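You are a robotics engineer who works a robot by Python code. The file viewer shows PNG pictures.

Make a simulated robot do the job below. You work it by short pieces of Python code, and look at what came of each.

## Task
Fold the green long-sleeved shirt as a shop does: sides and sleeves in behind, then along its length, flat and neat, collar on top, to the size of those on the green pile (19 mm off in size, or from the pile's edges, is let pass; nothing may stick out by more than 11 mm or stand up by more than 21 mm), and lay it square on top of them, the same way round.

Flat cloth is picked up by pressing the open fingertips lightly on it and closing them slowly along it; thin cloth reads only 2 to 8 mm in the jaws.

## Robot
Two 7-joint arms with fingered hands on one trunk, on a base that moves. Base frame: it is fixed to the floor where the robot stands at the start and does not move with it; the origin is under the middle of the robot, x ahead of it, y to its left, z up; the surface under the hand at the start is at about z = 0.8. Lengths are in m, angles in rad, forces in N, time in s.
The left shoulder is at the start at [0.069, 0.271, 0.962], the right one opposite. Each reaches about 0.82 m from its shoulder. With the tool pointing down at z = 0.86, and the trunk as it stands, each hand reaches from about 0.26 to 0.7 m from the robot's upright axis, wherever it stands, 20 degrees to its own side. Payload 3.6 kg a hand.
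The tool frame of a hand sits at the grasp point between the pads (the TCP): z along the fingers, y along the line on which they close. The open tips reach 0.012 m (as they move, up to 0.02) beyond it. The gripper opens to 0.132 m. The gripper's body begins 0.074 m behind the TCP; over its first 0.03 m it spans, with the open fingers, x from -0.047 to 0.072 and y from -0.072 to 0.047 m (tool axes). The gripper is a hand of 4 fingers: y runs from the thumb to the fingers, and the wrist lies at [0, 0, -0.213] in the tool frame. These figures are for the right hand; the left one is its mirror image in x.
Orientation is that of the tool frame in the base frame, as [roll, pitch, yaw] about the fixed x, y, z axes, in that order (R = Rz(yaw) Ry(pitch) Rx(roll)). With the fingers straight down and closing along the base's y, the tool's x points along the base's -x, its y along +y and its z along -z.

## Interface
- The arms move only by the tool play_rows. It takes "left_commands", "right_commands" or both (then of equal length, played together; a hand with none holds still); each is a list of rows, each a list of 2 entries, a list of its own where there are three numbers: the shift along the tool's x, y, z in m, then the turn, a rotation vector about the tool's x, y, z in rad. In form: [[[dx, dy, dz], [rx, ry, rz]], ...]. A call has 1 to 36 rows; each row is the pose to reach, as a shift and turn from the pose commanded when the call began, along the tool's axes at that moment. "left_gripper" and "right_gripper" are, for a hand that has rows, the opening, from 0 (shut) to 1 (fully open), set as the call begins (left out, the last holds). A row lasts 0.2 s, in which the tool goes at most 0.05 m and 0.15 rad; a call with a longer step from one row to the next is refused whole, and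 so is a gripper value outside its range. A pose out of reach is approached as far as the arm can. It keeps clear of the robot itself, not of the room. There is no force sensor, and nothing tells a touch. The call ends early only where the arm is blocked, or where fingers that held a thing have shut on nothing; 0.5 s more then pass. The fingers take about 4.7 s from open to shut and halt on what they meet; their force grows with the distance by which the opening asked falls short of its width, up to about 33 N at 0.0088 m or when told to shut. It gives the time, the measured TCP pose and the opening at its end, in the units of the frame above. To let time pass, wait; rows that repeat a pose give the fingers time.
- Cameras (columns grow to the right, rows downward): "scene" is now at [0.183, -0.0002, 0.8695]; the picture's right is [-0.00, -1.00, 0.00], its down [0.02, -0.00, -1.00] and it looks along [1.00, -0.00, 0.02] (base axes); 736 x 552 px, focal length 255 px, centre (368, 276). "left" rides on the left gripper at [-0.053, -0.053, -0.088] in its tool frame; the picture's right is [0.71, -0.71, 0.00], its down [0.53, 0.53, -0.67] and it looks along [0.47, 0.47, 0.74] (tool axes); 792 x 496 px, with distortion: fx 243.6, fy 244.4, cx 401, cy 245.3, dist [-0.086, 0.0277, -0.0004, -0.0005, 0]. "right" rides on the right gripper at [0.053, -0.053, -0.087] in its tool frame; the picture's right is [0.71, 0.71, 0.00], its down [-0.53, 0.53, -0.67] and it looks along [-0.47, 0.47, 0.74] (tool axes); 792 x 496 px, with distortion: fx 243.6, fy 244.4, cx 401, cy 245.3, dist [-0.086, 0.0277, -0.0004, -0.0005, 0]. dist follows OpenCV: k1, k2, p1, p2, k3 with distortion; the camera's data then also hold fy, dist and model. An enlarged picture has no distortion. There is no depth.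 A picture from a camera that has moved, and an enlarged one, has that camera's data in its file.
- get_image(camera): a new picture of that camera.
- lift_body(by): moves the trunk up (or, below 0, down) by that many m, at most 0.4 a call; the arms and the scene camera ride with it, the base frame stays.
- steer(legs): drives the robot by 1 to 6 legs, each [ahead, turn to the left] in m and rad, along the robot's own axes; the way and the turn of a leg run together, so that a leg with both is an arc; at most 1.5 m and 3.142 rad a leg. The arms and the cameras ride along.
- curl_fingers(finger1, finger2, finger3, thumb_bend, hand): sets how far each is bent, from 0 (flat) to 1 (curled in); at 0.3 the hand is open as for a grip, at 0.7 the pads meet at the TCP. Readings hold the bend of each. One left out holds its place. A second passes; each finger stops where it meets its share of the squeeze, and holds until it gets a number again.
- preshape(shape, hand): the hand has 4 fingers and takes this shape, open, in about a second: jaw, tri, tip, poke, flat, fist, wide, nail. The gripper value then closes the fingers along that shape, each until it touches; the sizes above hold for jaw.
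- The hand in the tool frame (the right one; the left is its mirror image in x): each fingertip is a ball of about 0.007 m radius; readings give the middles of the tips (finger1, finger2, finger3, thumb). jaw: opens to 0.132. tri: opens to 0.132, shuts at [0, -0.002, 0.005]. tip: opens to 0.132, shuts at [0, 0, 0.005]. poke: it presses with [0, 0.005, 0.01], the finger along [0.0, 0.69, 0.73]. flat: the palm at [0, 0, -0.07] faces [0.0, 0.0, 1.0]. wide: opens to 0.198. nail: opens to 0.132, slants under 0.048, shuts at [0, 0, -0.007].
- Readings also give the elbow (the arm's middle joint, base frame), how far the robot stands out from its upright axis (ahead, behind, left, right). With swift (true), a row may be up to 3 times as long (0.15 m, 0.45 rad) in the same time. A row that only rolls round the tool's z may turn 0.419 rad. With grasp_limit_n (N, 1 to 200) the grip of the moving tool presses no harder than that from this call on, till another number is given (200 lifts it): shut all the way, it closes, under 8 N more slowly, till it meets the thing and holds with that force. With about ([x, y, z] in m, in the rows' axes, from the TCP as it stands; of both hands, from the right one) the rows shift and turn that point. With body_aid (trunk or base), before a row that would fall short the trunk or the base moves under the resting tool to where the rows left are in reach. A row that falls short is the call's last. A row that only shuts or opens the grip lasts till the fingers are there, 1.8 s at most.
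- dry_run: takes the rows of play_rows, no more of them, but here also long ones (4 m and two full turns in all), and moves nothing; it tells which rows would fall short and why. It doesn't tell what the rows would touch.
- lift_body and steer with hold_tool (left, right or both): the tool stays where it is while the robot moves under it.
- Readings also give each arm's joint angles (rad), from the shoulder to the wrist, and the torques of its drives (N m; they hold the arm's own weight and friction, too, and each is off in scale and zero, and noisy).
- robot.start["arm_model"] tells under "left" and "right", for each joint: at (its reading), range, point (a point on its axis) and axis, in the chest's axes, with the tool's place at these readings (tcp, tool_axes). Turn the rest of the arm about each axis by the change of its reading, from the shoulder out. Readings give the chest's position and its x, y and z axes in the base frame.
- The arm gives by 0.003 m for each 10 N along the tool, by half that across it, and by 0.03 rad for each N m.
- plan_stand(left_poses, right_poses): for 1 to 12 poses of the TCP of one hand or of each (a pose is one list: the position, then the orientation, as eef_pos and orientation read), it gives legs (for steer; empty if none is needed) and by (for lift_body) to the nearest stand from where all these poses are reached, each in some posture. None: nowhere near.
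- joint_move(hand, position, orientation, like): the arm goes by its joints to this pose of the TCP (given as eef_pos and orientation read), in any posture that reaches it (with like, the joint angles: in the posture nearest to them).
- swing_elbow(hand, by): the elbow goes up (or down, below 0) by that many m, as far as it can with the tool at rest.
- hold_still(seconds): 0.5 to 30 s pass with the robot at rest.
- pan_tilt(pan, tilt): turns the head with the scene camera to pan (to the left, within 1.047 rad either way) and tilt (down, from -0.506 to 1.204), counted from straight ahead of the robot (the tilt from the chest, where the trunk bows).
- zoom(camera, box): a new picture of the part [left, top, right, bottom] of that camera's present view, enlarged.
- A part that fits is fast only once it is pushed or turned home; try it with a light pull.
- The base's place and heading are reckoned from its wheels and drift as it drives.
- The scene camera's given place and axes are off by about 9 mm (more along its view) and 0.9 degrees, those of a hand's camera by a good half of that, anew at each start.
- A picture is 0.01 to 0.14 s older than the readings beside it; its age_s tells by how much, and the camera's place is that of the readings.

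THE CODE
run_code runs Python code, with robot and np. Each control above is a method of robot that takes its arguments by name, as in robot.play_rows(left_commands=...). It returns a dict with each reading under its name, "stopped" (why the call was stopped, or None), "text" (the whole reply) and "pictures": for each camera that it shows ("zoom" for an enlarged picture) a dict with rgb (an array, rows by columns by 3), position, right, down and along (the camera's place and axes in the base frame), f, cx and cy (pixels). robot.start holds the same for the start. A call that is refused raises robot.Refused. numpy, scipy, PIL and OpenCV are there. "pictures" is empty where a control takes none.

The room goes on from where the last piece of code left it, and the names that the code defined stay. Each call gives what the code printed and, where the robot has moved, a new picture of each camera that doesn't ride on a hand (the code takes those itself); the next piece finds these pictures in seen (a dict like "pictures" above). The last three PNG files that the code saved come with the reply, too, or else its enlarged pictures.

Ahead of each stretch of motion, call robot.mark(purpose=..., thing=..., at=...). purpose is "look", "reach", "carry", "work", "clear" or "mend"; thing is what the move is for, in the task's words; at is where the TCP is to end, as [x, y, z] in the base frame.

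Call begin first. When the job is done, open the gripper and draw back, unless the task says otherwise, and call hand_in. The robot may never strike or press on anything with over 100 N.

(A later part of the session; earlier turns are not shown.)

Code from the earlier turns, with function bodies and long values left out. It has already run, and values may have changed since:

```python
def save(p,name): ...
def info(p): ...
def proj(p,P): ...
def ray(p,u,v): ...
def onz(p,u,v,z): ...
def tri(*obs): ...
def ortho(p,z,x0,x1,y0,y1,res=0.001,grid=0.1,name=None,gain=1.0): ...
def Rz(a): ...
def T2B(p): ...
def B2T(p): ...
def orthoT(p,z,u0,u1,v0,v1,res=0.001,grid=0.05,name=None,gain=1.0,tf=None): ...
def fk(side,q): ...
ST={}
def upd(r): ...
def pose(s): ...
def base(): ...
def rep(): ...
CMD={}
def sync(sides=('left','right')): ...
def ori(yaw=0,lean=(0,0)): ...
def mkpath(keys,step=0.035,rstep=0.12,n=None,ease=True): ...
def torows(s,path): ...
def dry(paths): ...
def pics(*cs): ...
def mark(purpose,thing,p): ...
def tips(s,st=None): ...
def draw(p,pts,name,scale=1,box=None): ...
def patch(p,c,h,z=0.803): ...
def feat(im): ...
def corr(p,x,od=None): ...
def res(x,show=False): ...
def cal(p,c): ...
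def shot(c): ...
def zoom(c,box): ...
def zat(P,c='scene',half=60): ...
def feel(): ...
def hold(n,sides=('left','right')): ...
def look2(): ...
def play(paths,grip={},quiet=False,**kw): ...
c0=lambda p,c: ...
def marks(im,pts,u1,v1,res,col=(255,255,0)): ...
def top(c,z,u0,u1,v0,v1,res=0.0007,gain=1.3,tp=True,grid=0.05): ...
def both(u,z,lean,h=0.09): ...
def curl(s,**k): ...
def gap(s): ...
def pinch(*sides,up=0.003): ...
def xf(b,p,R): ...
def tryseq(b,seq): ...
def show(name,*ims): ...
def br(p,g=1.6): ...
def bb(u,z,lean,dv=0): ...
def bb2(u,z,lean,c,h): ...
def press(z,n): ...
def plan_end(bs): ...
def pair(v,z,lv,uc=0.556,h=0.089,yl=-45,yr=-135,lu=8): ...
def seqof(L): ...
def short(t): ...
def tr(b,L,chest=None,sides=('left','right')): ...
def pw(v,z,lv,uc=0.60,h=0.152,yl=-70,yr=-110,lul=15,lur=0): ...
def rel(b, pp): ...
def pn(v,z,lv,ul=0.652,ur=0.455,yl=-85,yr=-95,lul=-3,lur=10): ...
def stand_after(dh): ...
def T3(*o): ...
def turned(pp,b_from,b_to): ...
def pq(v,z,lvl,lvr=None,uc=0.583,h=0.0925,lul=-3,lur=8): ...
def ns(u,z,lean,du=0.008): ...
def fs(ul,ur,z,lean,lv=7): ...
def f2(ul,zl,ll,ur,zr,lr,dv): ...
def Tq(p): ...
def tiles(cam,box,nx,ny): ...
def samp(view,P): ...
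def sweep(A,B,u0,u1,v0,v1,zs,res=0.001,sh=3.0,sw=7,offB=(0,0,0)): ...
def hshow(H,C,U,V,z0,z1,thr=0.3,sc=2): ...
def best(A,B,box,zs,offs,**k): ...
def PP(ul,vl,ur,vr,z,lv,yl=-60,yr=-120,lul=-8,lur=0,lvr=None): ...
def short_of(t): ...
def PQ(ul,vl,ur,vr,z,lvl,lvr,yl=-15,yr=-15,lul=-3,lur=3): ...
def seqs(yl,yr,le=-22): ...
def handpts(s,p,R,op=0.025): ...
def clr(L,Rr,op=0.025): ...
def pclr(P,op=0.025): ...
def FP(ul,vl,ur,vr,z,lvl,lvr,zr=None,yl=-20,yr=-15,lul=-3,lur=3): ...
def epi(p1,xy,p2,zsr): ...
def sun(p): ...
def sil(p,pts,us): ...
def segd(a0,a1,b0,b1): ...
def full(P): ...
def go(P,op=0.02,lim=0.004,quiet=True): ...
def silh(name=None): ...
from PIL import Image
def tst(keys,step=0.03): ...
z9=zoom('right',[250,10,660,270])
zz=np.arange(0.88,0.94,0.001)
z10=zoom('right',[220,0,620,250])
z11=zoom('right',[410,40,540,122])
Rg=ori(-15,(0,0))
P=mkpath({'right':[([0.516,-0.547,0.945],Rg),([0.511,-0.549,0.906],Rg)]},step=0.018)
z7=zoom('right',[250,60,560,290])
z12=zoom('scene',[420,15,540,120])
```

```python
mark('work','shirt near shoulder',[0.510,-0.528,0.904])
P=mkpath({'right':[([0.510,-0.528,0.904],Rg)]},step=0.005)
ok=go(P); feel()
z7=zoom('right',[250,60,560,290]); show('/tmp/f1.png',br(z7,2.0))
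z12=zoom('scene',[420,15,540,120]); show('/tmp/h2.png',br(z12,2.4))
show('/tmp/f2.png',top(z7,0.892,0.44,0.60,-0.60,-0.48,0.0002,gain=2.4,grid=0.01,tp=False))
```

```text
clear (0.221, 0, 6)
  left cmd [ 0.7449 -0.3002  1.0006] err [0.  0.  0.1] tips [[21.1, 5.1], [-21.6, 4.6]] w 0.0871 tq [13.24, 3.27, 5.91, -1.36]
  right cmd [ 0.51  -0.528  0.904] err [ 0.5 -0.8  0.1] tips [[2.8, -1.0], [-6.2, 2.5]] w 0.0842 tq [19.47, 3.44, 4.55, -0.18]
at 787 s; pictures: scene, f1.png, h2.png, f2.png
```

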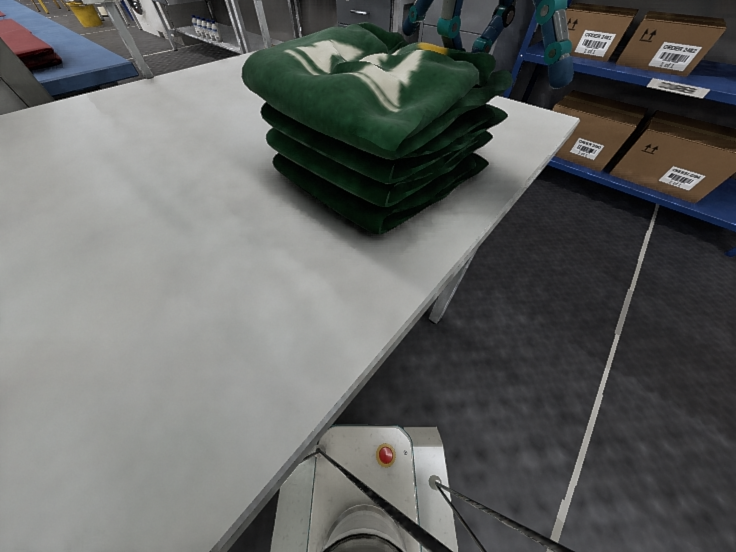

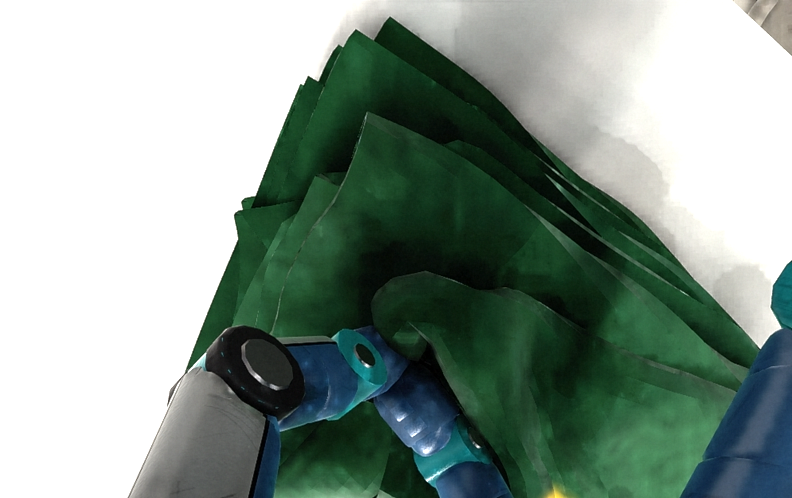

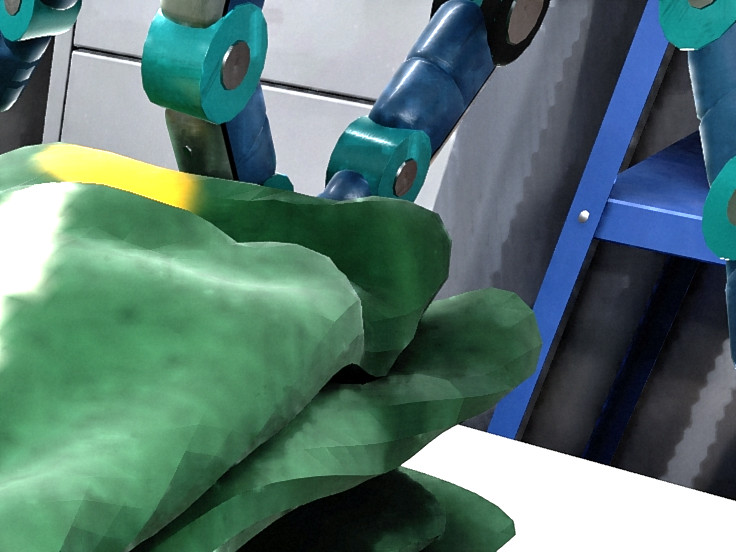

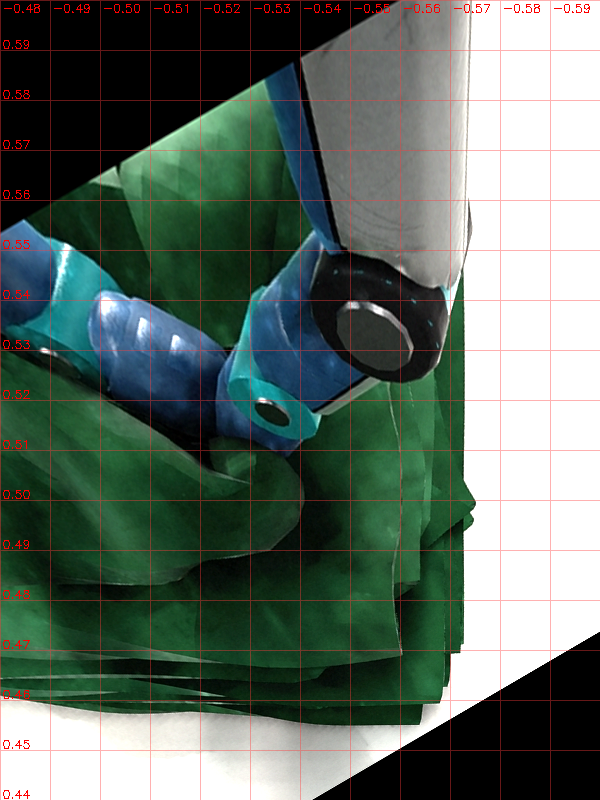

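```python
mark('clear','shirt near shoulder',[0.555,-0.52,0.985])
P=mkpath({'right':[([0.509,-0.534,0.904],Rg)]},step=0.004)
P2=[(np.array([0.509,-0.534,z]),Rg) for z in (0.912,0.925)]
P['right']+=P2
old=CMD['right']; CMD['right']=P2[-1]
P3=mkpath({'right':[([0.52,-0.532,0.955],ori(-3)),([0.56,-0.525,0.985],ori(20))]},step=0.022)
CMD['right']=old
P['right']+=P3['right']
ok=go(P); rep()
pr5=shot('right')
z10=zoom('right',[220,0,620,250]); show('/tmp/g2.png',br(z10,2.0))
show('/tmp/g3.png',top(z10,0.893,0.44,0.69,-0.61,-0.45,0.00025,gain=2.2,grid=0.01,tp=False)); print(B2T(pr5['position']))
z8=silh(); show('/tmp/f3.png',br(z8,1.8))
```

```text
clear (0.146, 4, 1)
t 789.9 stopped None base [ 0.2553 -0.0953 -0.8296] chest z 1.1412
  left [ 0.7449 -0.3002  1.0007] z [ 0. -0. -1.] y [ 0.18  0.98 -0.  ] w 0.0871 q [1.754, 1.033, -1.578, 1.693, -1.283, 1.403, 0.047]
  right [ 0.5604 -0.5254  0.9852] z [ 0.   -0.01 -1.  ] y [-0.34  0.94 -0.01] w 0.0842 q [1.555, 0.476, -1.141, 1.241, 1.531, -1.691, -1.686]
[ 0.5325 -0.5926  1.0768]
far ridge (v,z): [(-0.373, 0.9202), (-0.39, 0.9202), (-0.409, 0.9216), (-0.428, 0.9219), (-0.449, 0.922), (-0.471, 0.9232), (-0.495, 0.9227), (-0.521, 0.9209), (-0.55, 0.9108)]
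at 790 s; pictures: scene, g2.png, g3.png, f3.png
```

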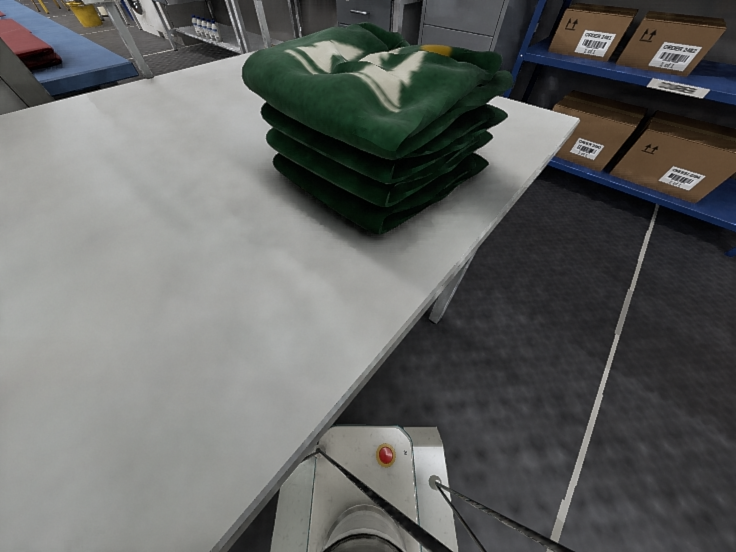

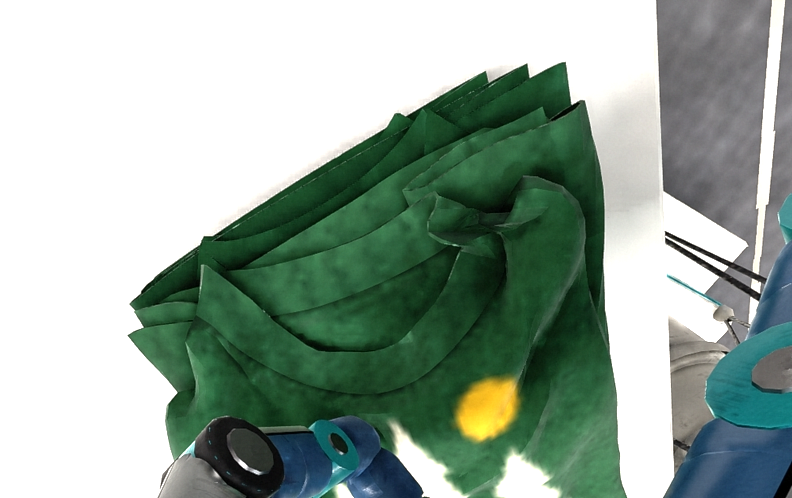

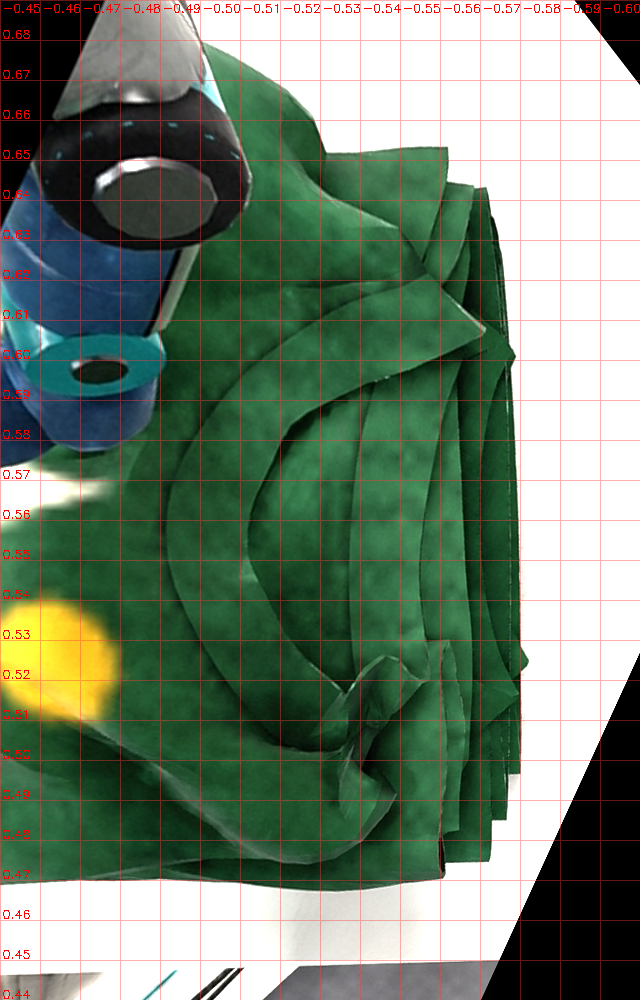

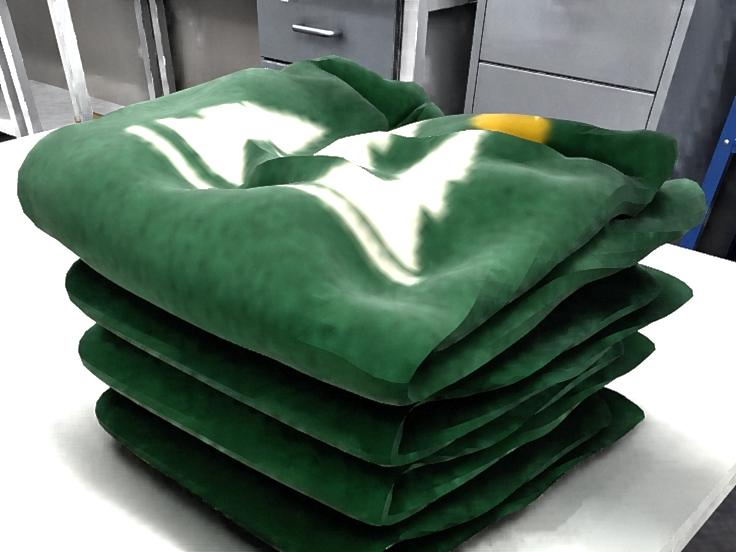

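```python
z11=zoom('right',[410,65,540,147]); show('/tmp/h1.png',br(z11,2.6))
z12=zoom('scene',[420,20,530,110]); show('/tmp/h2.png',br(z12,2.6))
VA=tiles('right',[220,0,620,340],2,2)
show('/tmp/h3.png',br(pr5,1.5))
```

```text
at 790 s; pictures: h1.png, h2.png, h3.png
```

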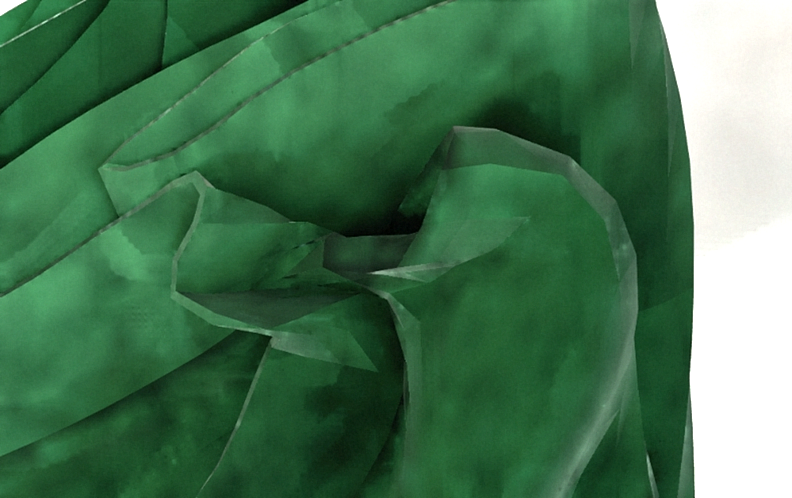

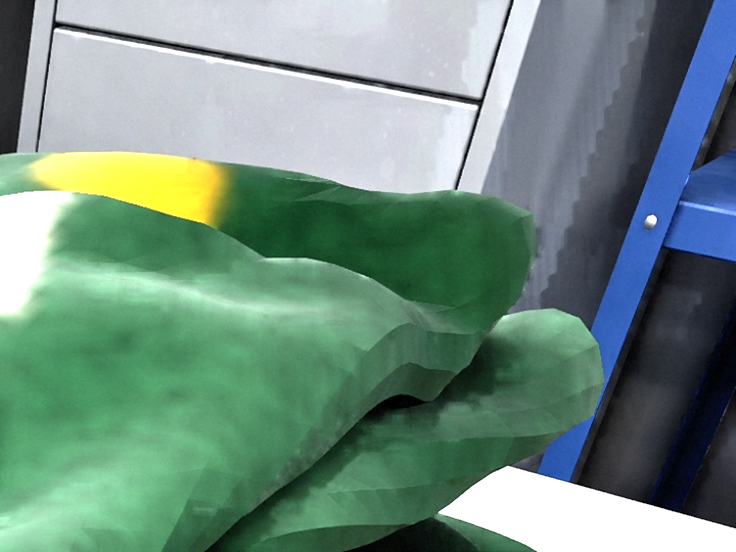

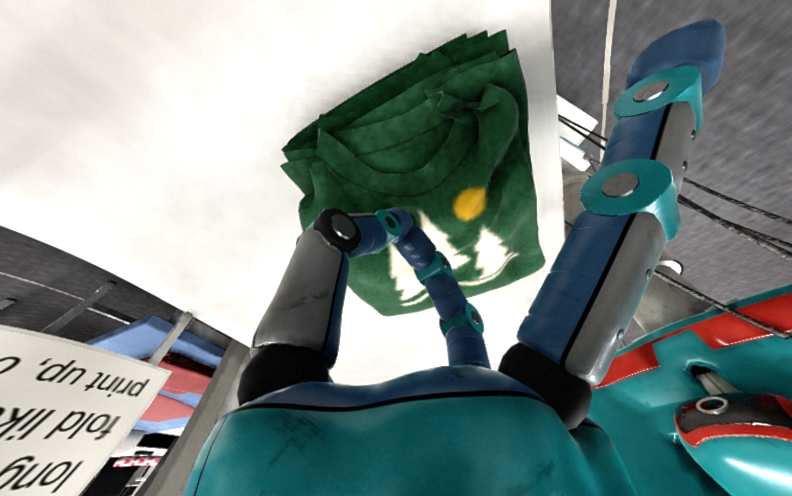

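```python
Rg=ori(5,(0,0))
mark('mend','shirt collar',[0.511,-0.530,0.903])
curl('right',finger2=0.675,thumb_bend=0.675)
P=mkpath({'right':[([0.518,-0.528,0.945],Rg),([0.511,-0.530,0.9035],Rg)]},step=0.018)
ok=go(P); feel()
z7=zoom('right',[280,90,520,270]); show('/tmp/f1.png',br(z7,2.4))
print([B2T(t).round(4) for t in tips('right')])
```

```text
curl right [[12.1, 5.2], [-12.5, 4.5]] [0.01, 0.67, 0.0, 0.67] 
clear (0.154, 4, 1)
  left cmd [ 0.7449 -0.3002  1.0006] err [-0.1  0.1  0.1] tips [[21.1, 5.1], [-21.6, 4.6]] w 0.0871 tq [13.23, 3.34, 6.03, -1.45]
  right cmd [ 0.511  -0.53    0.9035] err [ 0.7 -0.5  0.8] tips [[10.6, 4.4], [-12.5, 4.5]] w 0.0851 tq [17.99, 3.59, 3.96, -0.27]
[array([ 0.4144, -0.5392,  0.9158]), array([ 0.5105, -0.52  ,  0.8999]), array([ 0.6094, -0.5217,  0.916 ]), array([ 0.5127, -0.543 ,  0.8998])]
at 793 s; pictures: scene, f1.png
```

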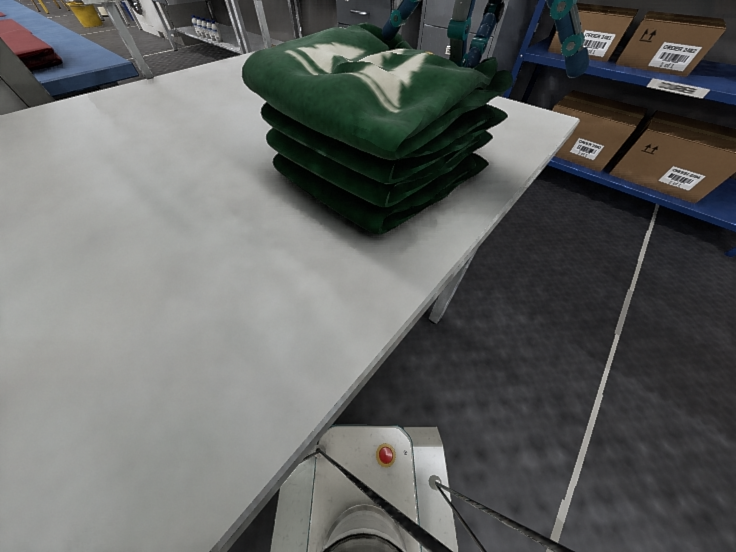

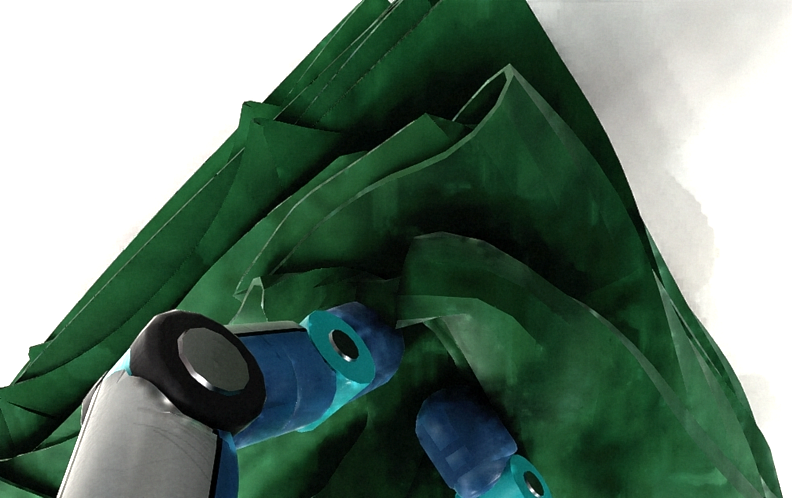

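```python
mark('work','shirt collar',[0.511,-0.530,0.9035])
curl('right',finger2=0.625,thumb_bend=0.615)
z7=zoom('right',[280,90,520,270]); show('/tmp/f1.png',br(z7,2.4))
show('/tmp/f2.png',top(z7,0.892,0.44,0.60,-0.60,-0.48,0.0002,gain=2.4,grid=0.01,tp=False))
print([B2T(t).round(4) for t in tips('right')])
```

```text
curl right [[18.2, 3.8], [-21.1, 5.5]] [0.01, 0.64, 0.0, 0.61] 
[array([ 0.4142, -0.5394,  0.9156]), array([ 0.5105, -0.5126,  0.9   ]), array([ 0.6092, -0.5219,  0.9154]), array([ 0.513 , -0.5519,  0.8985])]
at 794 s; pictures: scene, f1.png, f2.png
```

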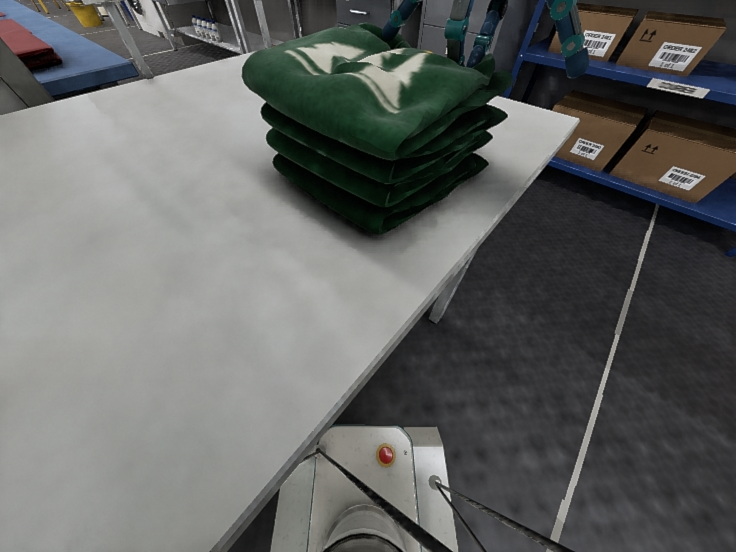

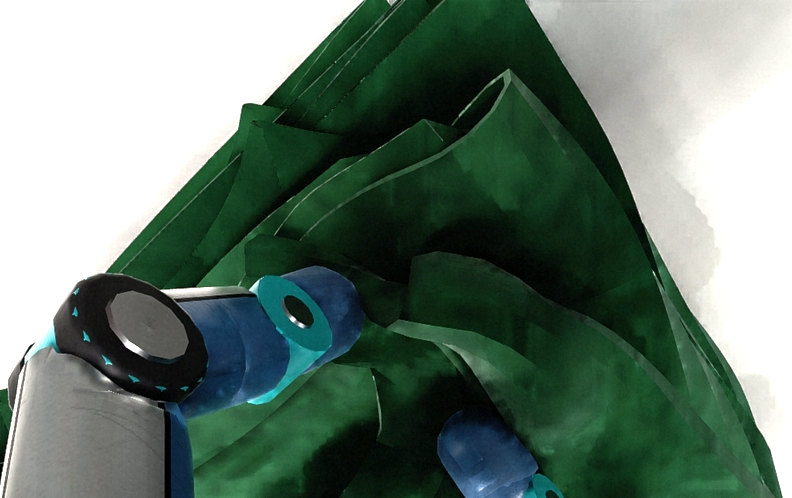

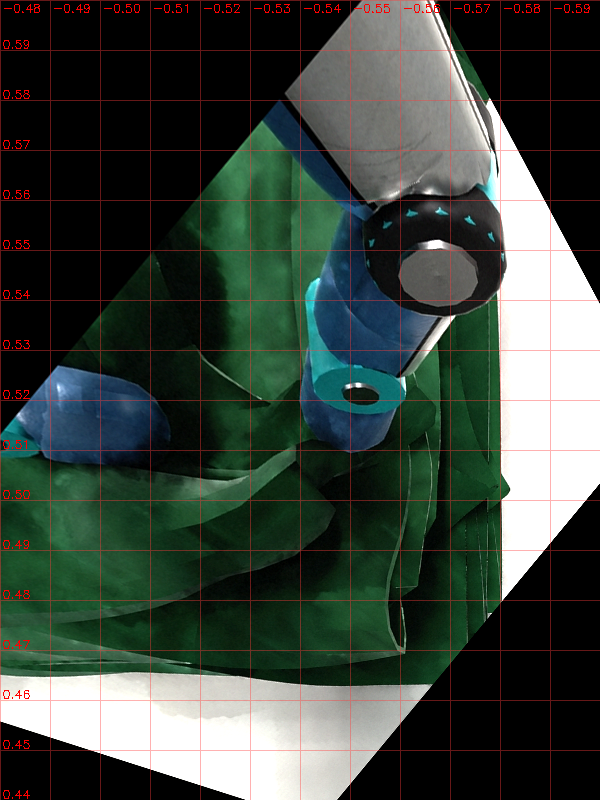

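```python
mark('clear','shirt collar',[0.575,-0.52,0.985])
P=mkpath({'right':[([0.511,-0.530,0.93],Rg),([0.53,-0.527,0.965],ori(10)),([0.585,-0.522,0.985],ori(20))]},step=0.02)
ok=go(P); rep()
pr6=shot('right')
z10=zoom('right',[240,0,640,250]); show('/tmp/g2.png',br(z10,2.0))
show('/tmp/g3.png',top(z10,0.893,0.44,0.69,-0.61,-0.45,0.00025,gain=2.2,grid=0.01,tp=False)); print(B2T(pr6['position']))
VB=tiles('right',[240,0,640,340],2,2)
z8=silh(); show('/tmp/f3.png',br(z8,1.8))
```

```text
clear (0.133, 4, 1)
t 795.8 stopped None base [ 0.2553 -0.0953 -0.8296] chest z 1.1414
  left [ 0.7447 -0.3002  1.0008] z [ 0. -0. -1.] y [ 0.18  0.98 -0.  ] w 0.0871 q [1.754, 1.033, -1.578, 1.693, -1.283, 1.403, 0.047]
  right [ 0.5848 -0.5224  0.9848] z [ 0. -0. -1.] y [-0.34  0.94 -0.  ] w 0.0868 q [1.59, 0.387, -1.15, 1.086, 1.522, -1.682, -1.74]
[ 0.5568 -0.5897  1.0765]
far ridge (v,z): [(-0.373, 0.9202), (-0.39, 0.9202), (-0.409, 0.9215), (-0.428, 0.9221), (-0.449, 0.9225), (-0.471, 0.9231), (-0.495, 0.9223), (-0.521, 0.9204), (-0.55, 0.9106)]
at 796 s; pictures: scene, g2.png, g3.png, f3.png
```

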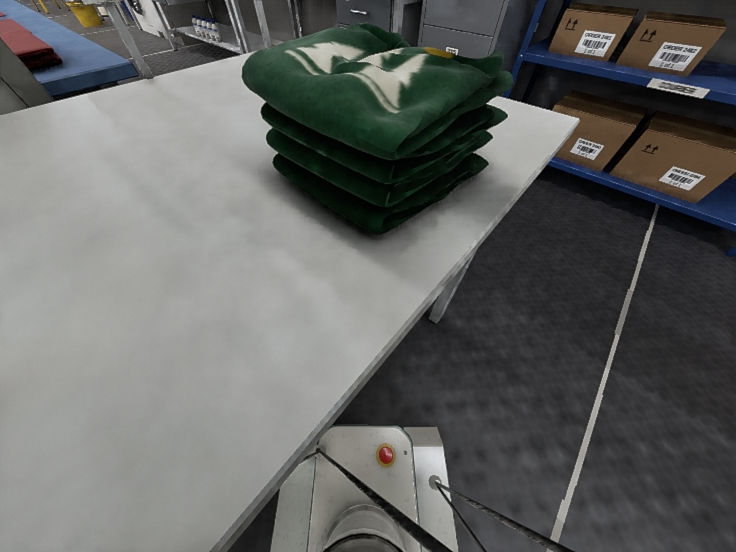

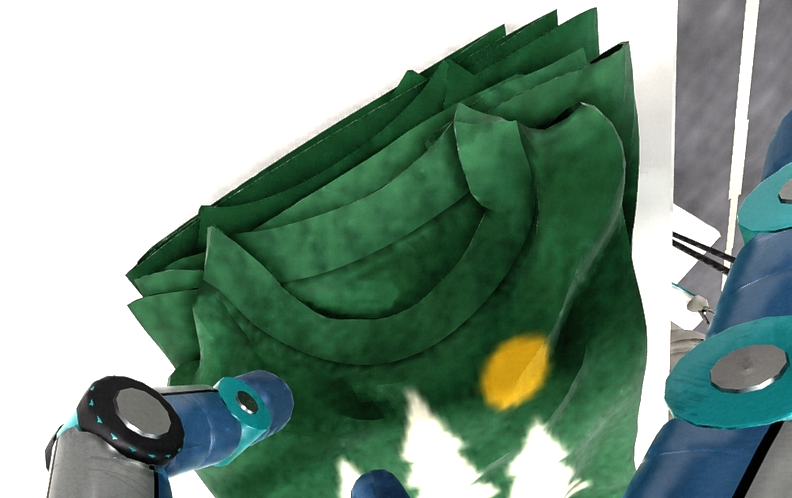

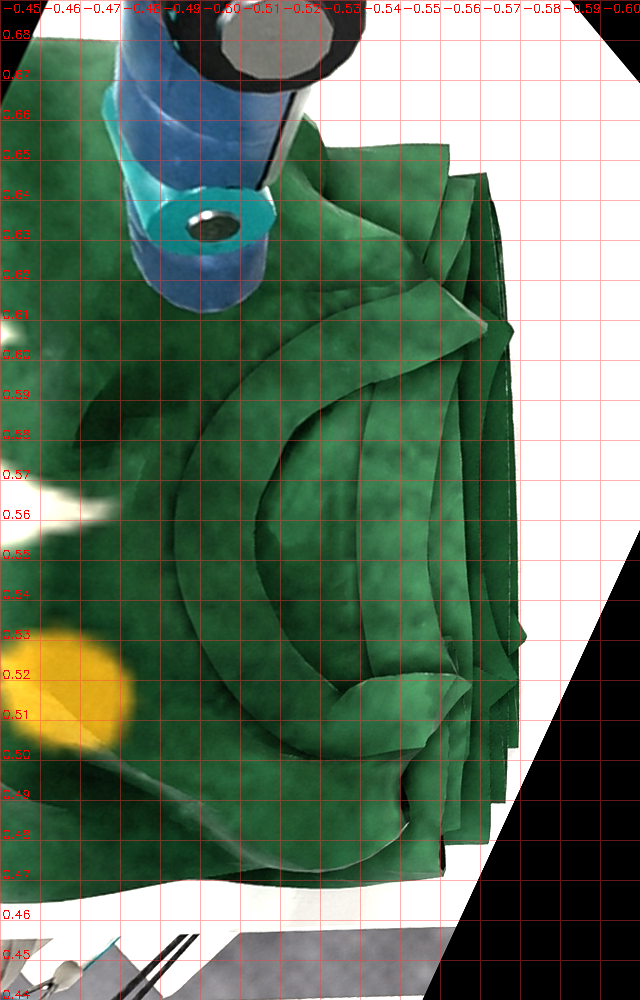

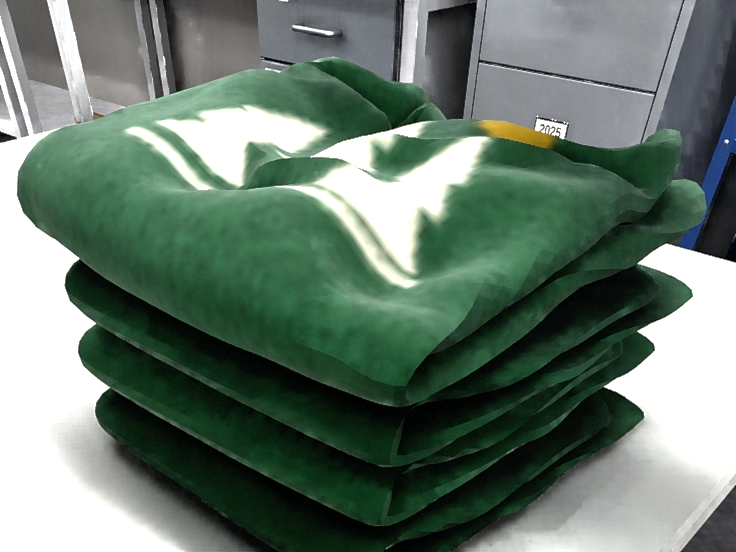

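```python
H,C,U,V=sweep(VA,VB,0.45,0.69,-0.60,-0.34,zz,sw=5)
show('/tmp/g1.png',hshow(H,C,U,V,0.88,0.94,0.4,sc=3))
zl=zoom('left',[490,0,792,270]); show('/tmp/g2.png',br(zl,2.2))
print(B2T(zl['position']))
```

```text
[ 0.786  -0.3578  1.0849]
at 796 s; pictures: g1.png, g2.png
```

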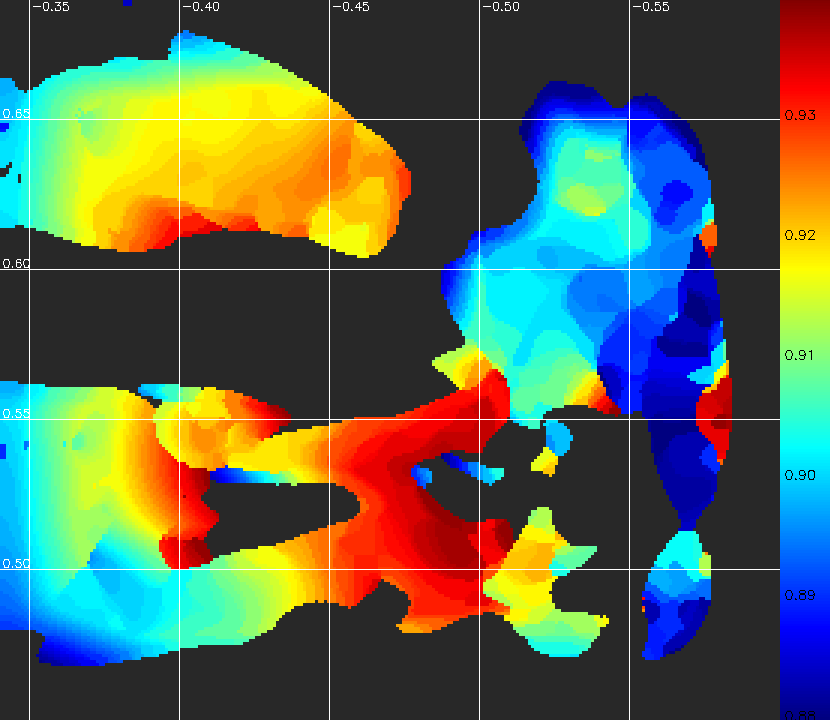

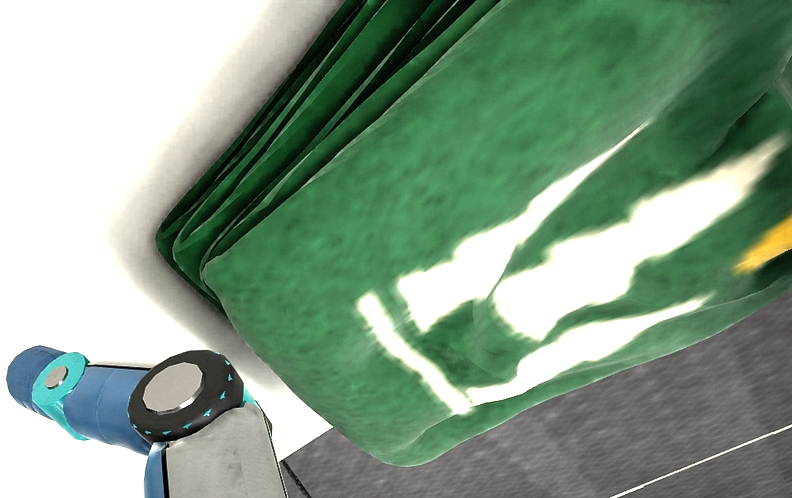

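```python
Rg=ori(2,(0,0))
mark('work','folded shirt',[0.638,-0.462,0.908])
P=mkpath({'right':[([0.63,-0.475,0.965],Rg),([0.638,-0.462,0.935],Rg),([0.638,-0.462,0.908],Rg)]},step=0.018)
print(pclr(full(P),0.05))
if pclr(full(P),0.05)[0]>0.01:
    curl('right',finger2=0.53,thumb_bend=0.53)
    ok=go(P,op=0.05); feel()
    z8=silh(); show('/tmp/f3.png',br(z8,1.8))
    zl=zoom('left',[490,0,792,270]); show('/tmp/g2.png',br(zl,2.2))
```

```text
(0.074, 4, 6)
 curl right [[34.6, 5.1], [-33.9, 4.5]] [0.01, 0.53, 0.0, 0.53] 
clear (0.074, 4, 6)
  left cmd [ 0.7449 -0.3002  1.0006] err [-0.2  0.3  0.3] tips [[21.1, 5.1], [-21.6, 4.6]] w 0.0871 tq [12.73, 2.99, 5.6, -1.64]
  right cmd [ 0.638 -0.462  0.908] err [0.3 0.1 2.1] tips [[34.5, 4.7], [-33.9, 4.5]] w 0.0901 tq [16.73, 3.61, 2.26, -0.08]
far ridge (v,z): [(-0.372, 0.9188), (-0.388, 0.916), (-0.406, 0.9136), (-0.424, 0.9085), (-0.447, 0.9146), (-0.47, 0.9131), (-0.494, 0.9077), (-0.521, 0.9138), (-0.551, 0.907)]
at 799 s; pictures: scene, f3.png, g2.png
```

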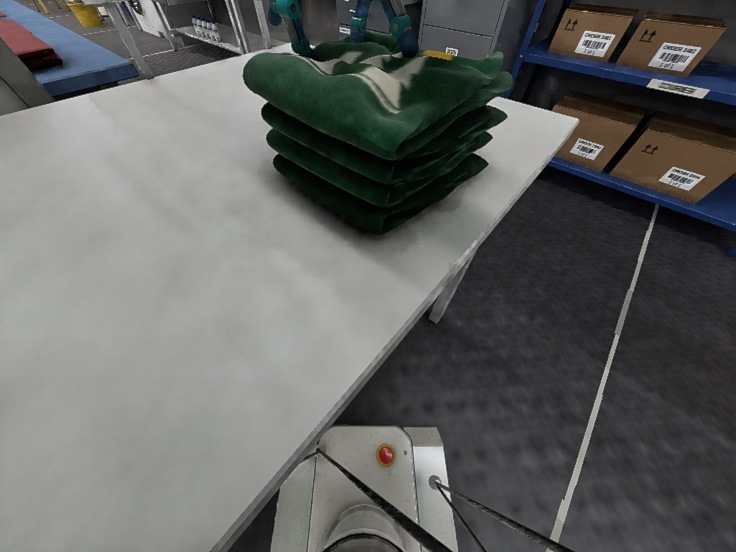

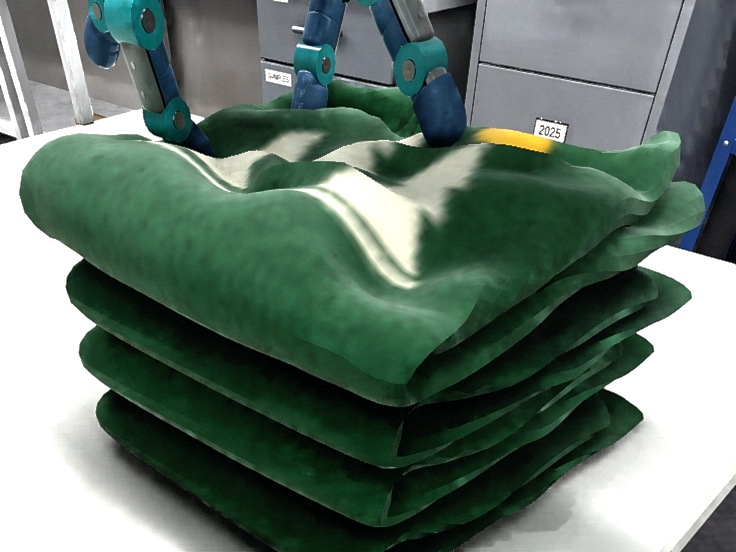

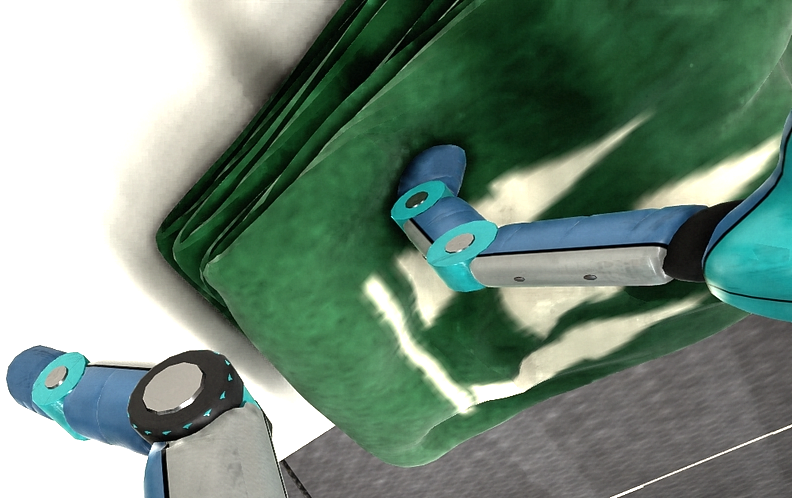

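```python
mark('clear','folded shirt',[0.60,-0.52,1.0])
P=mkpath({'right':[([0.638,-0.462,0.94],Rg),([0.625,-0.485,0.98],ori(10)),([0.60,-0.52,1.0],ori(20))]},step=0.022)
ok=go(P,op=0.05); rep()
pr7=shot('right'); VA=tiles('right',[260,0,640,330],2,2)
z8=silh(); show('/tmp/f3.png',br(z8,1.8))
show('/tmp/g3.png',top(pr7,0.90,0.44,0.69,-0.61,-0.33,0.0004,gain=1.8,grid=0.05,tp=False)); print(B2T(pr7['position']))
zl=zoom('left',[490,0,792,270]); show('/tmp/g2.png',br(zl,2.2))
```

```text
clear (0.074, 4, 6)
t 801.0 stopped None base [ 0.2553 -0.0953 -0.8296] chest z 1.1417
  left [ 0.745  -0.3001  1.0007] z [ 0. -0. -1.] y [ 0.18  0.98 -0.  ] w 0.0871 q [1.752, 1.033, -1.578, 1.693, -1.283, 1.401, 0.049]
  right [ 0.6    -0.5206  1.0002] z [-0.   -0.01 -1.  ] y [-0.34  0.94 -0.01] w 0.0901 q [1.632, 0.325, -1.129, 0.967, 1.51, -1.71, -1.789]
far ridge (v,z): [(-0.373, 0.9204), (-0.39, 0.9209), (-0.408, 0.9212), (-0.428, 0.9218), (-0.449, 0.9221), (-0.471, 0.9203), (-0.495, 0.9181), (-0.521, 0.9173), (-0.55, 0.9093)]
[ 0.5723 -0.5876  1.0921]
at 801 s; pictures: scene, f3.png, g3.png, g2.png
```

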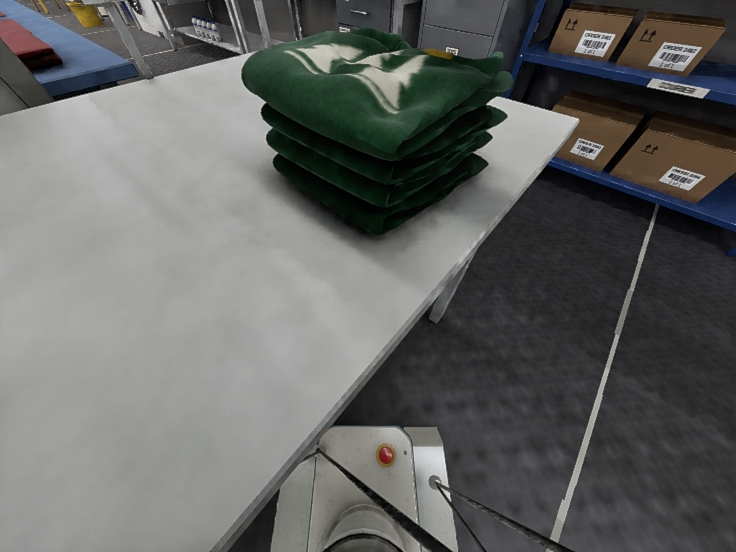

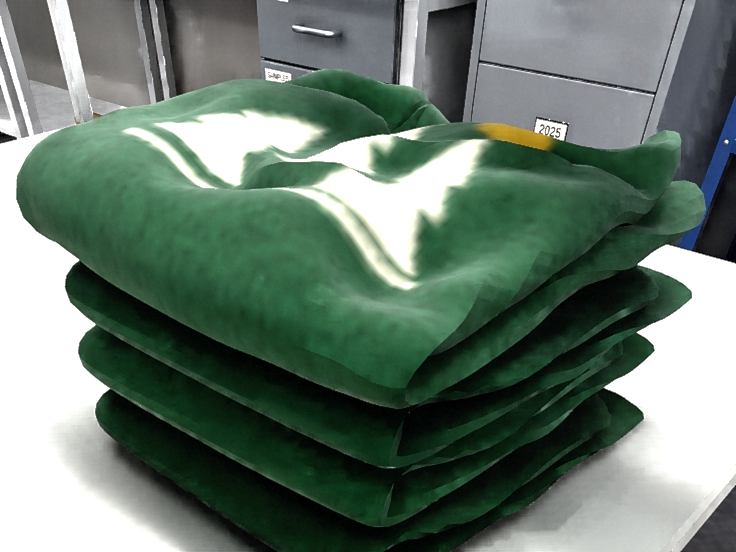

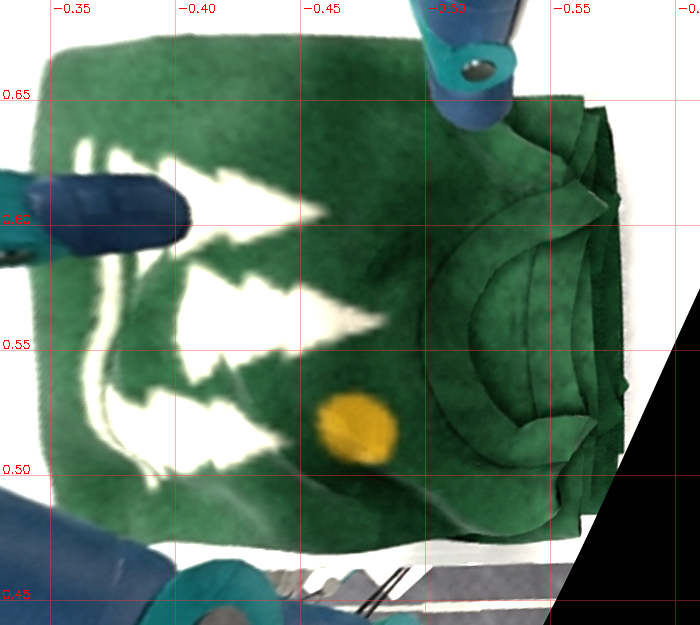

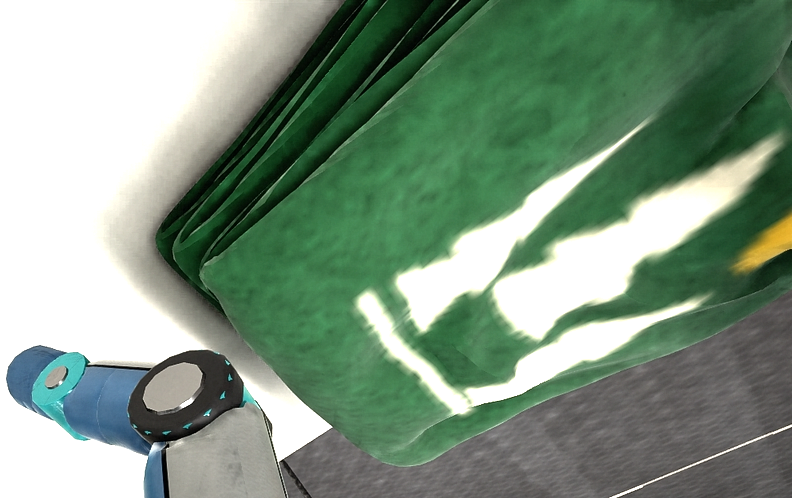

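```python
zl2=zoom('left',[490,0,690,170]); show('/tmp/i1.png',br(zl2,2.4))
zr=zoom('right',[270,90,470,330])
a=top(zl2,0.905,0.60,0.70,-0.53,-0.32,0.00025,gain=2.4,grid=0.01,tp=False)
b=top(zr,0.905,0.60,0.70,-0.53,-0.32,0.00025,gain=2.0,grid=0.01,tp=False)
Image.fromarray(np.vstack([a,b])).save('/tmp/i2.png')
```

```text
at 801 s; pictures: i1.png, i2.png
```

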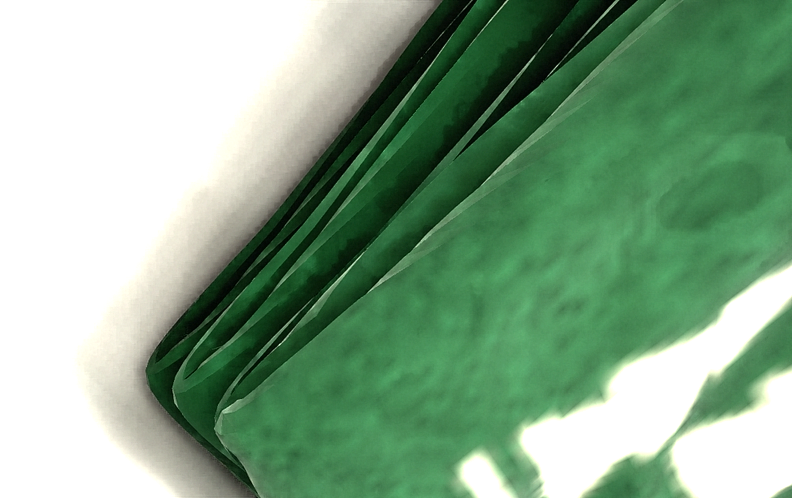

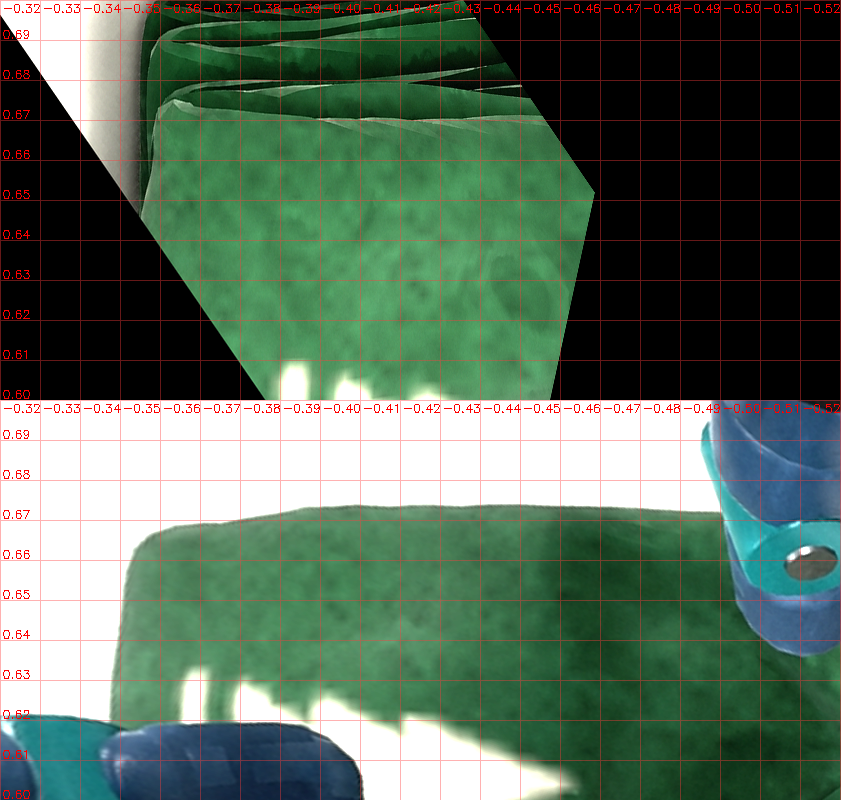

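```python
P=mkpath({'right':[([0.56,-0.56,1.05],ori(10)),([0.46,-0.64,1.08],ori(-5))],'left':[([0.74,-0.26,1.04],ori(-10)),([0.70,-0.16,1.08],ori(-10))]},step=0.03)
r=robot.dry_run(**{s+'_commands':torows(s,p) for s,p in P.items()}); print(r['text'][:400]); print(len(P['right']),pclr(full(P),0.13))
```

```text
every row is in reach
left fingertips at the last pose, as now bent (base frame): [[0.817, 0.005, 1.092], [0.718, 0.021, 1.075], [0.621, -0.005, 1.092], [0.72, -0.021, 1.075]]
right fingertips at the last pose, as now bent (base frame): [[0.494, -0.534, 1.093], [0.586, -0.486, 1.076], [0.688, -0.507, 1.093], [0.596, -0.554, 1.076]]
9 (0.064, 5, 1)
at 801 s; pictures: scene
```

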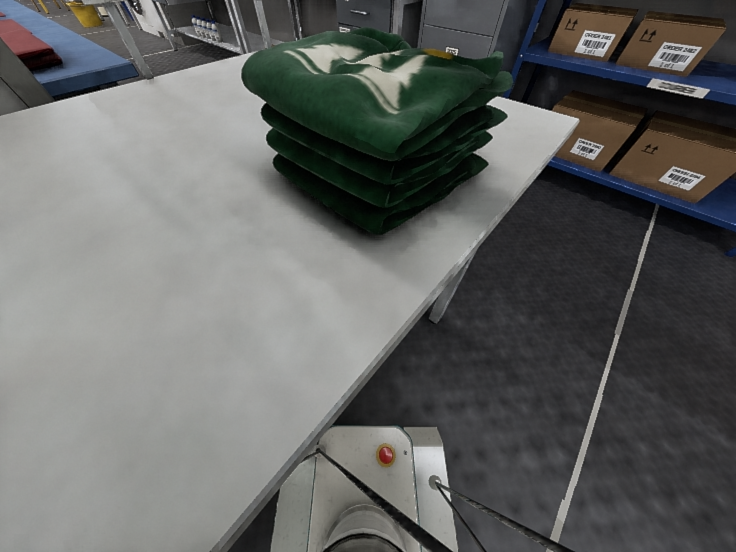

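```python
mark('clear','folded shirt',[0.46,-0.64,1.08])
r=play(P,grip={'left':1,'right':1})
print(ST['left_bend'],ST['right_bend'])
z8=silh(); z1=zoom('scene',[225,5,535,245]); show('/tmp/j1.png',br(z1,1.8))
pr8=shot('right'); pl8=shot('left'); show('/tmp/j2.png',br(pr8,1.5)); show('/tmp/j3.png',br(pl8,1.5))
```

```text
t 803.3 stopped None base [ 0.2553 -0.0953 -0.8296] chest z 1.1414
  left [ 0.7002 -0.1601  1.0799] z [-0.  0. -1.] y [0.17 0.99 0.  ] w 0.131 q [1.915, 1.473, -1.503, 2.18, -1.112, 1.531, 0.155]
  right [ 0.46   -0.6393  1.0807] z [ 0.   -0.01 -1.  ] y [ 0.08  1.   -0.01] w 0.132 q [1.635, 0.848, -1.129, 1.299, 1.689, -1.805, -1.497]
[0.06, 0.3, 0.05, 0.31] [0.06, 0.3, 0.05, 0.3]
far ridge (v,z): [(-0.373, 0.9204), (-0.39, 0.9209), (-0.408, 0.9212), (-0.428, 0.9215), (-0.449, 0.9215), (-0.471, 0.9201), (-0.495, 0.9181), (-0.521, 0.917), (-0.55, 0.9091)]
at 803 s; pictures: scene, j1.png, j2.png, j3.png
```

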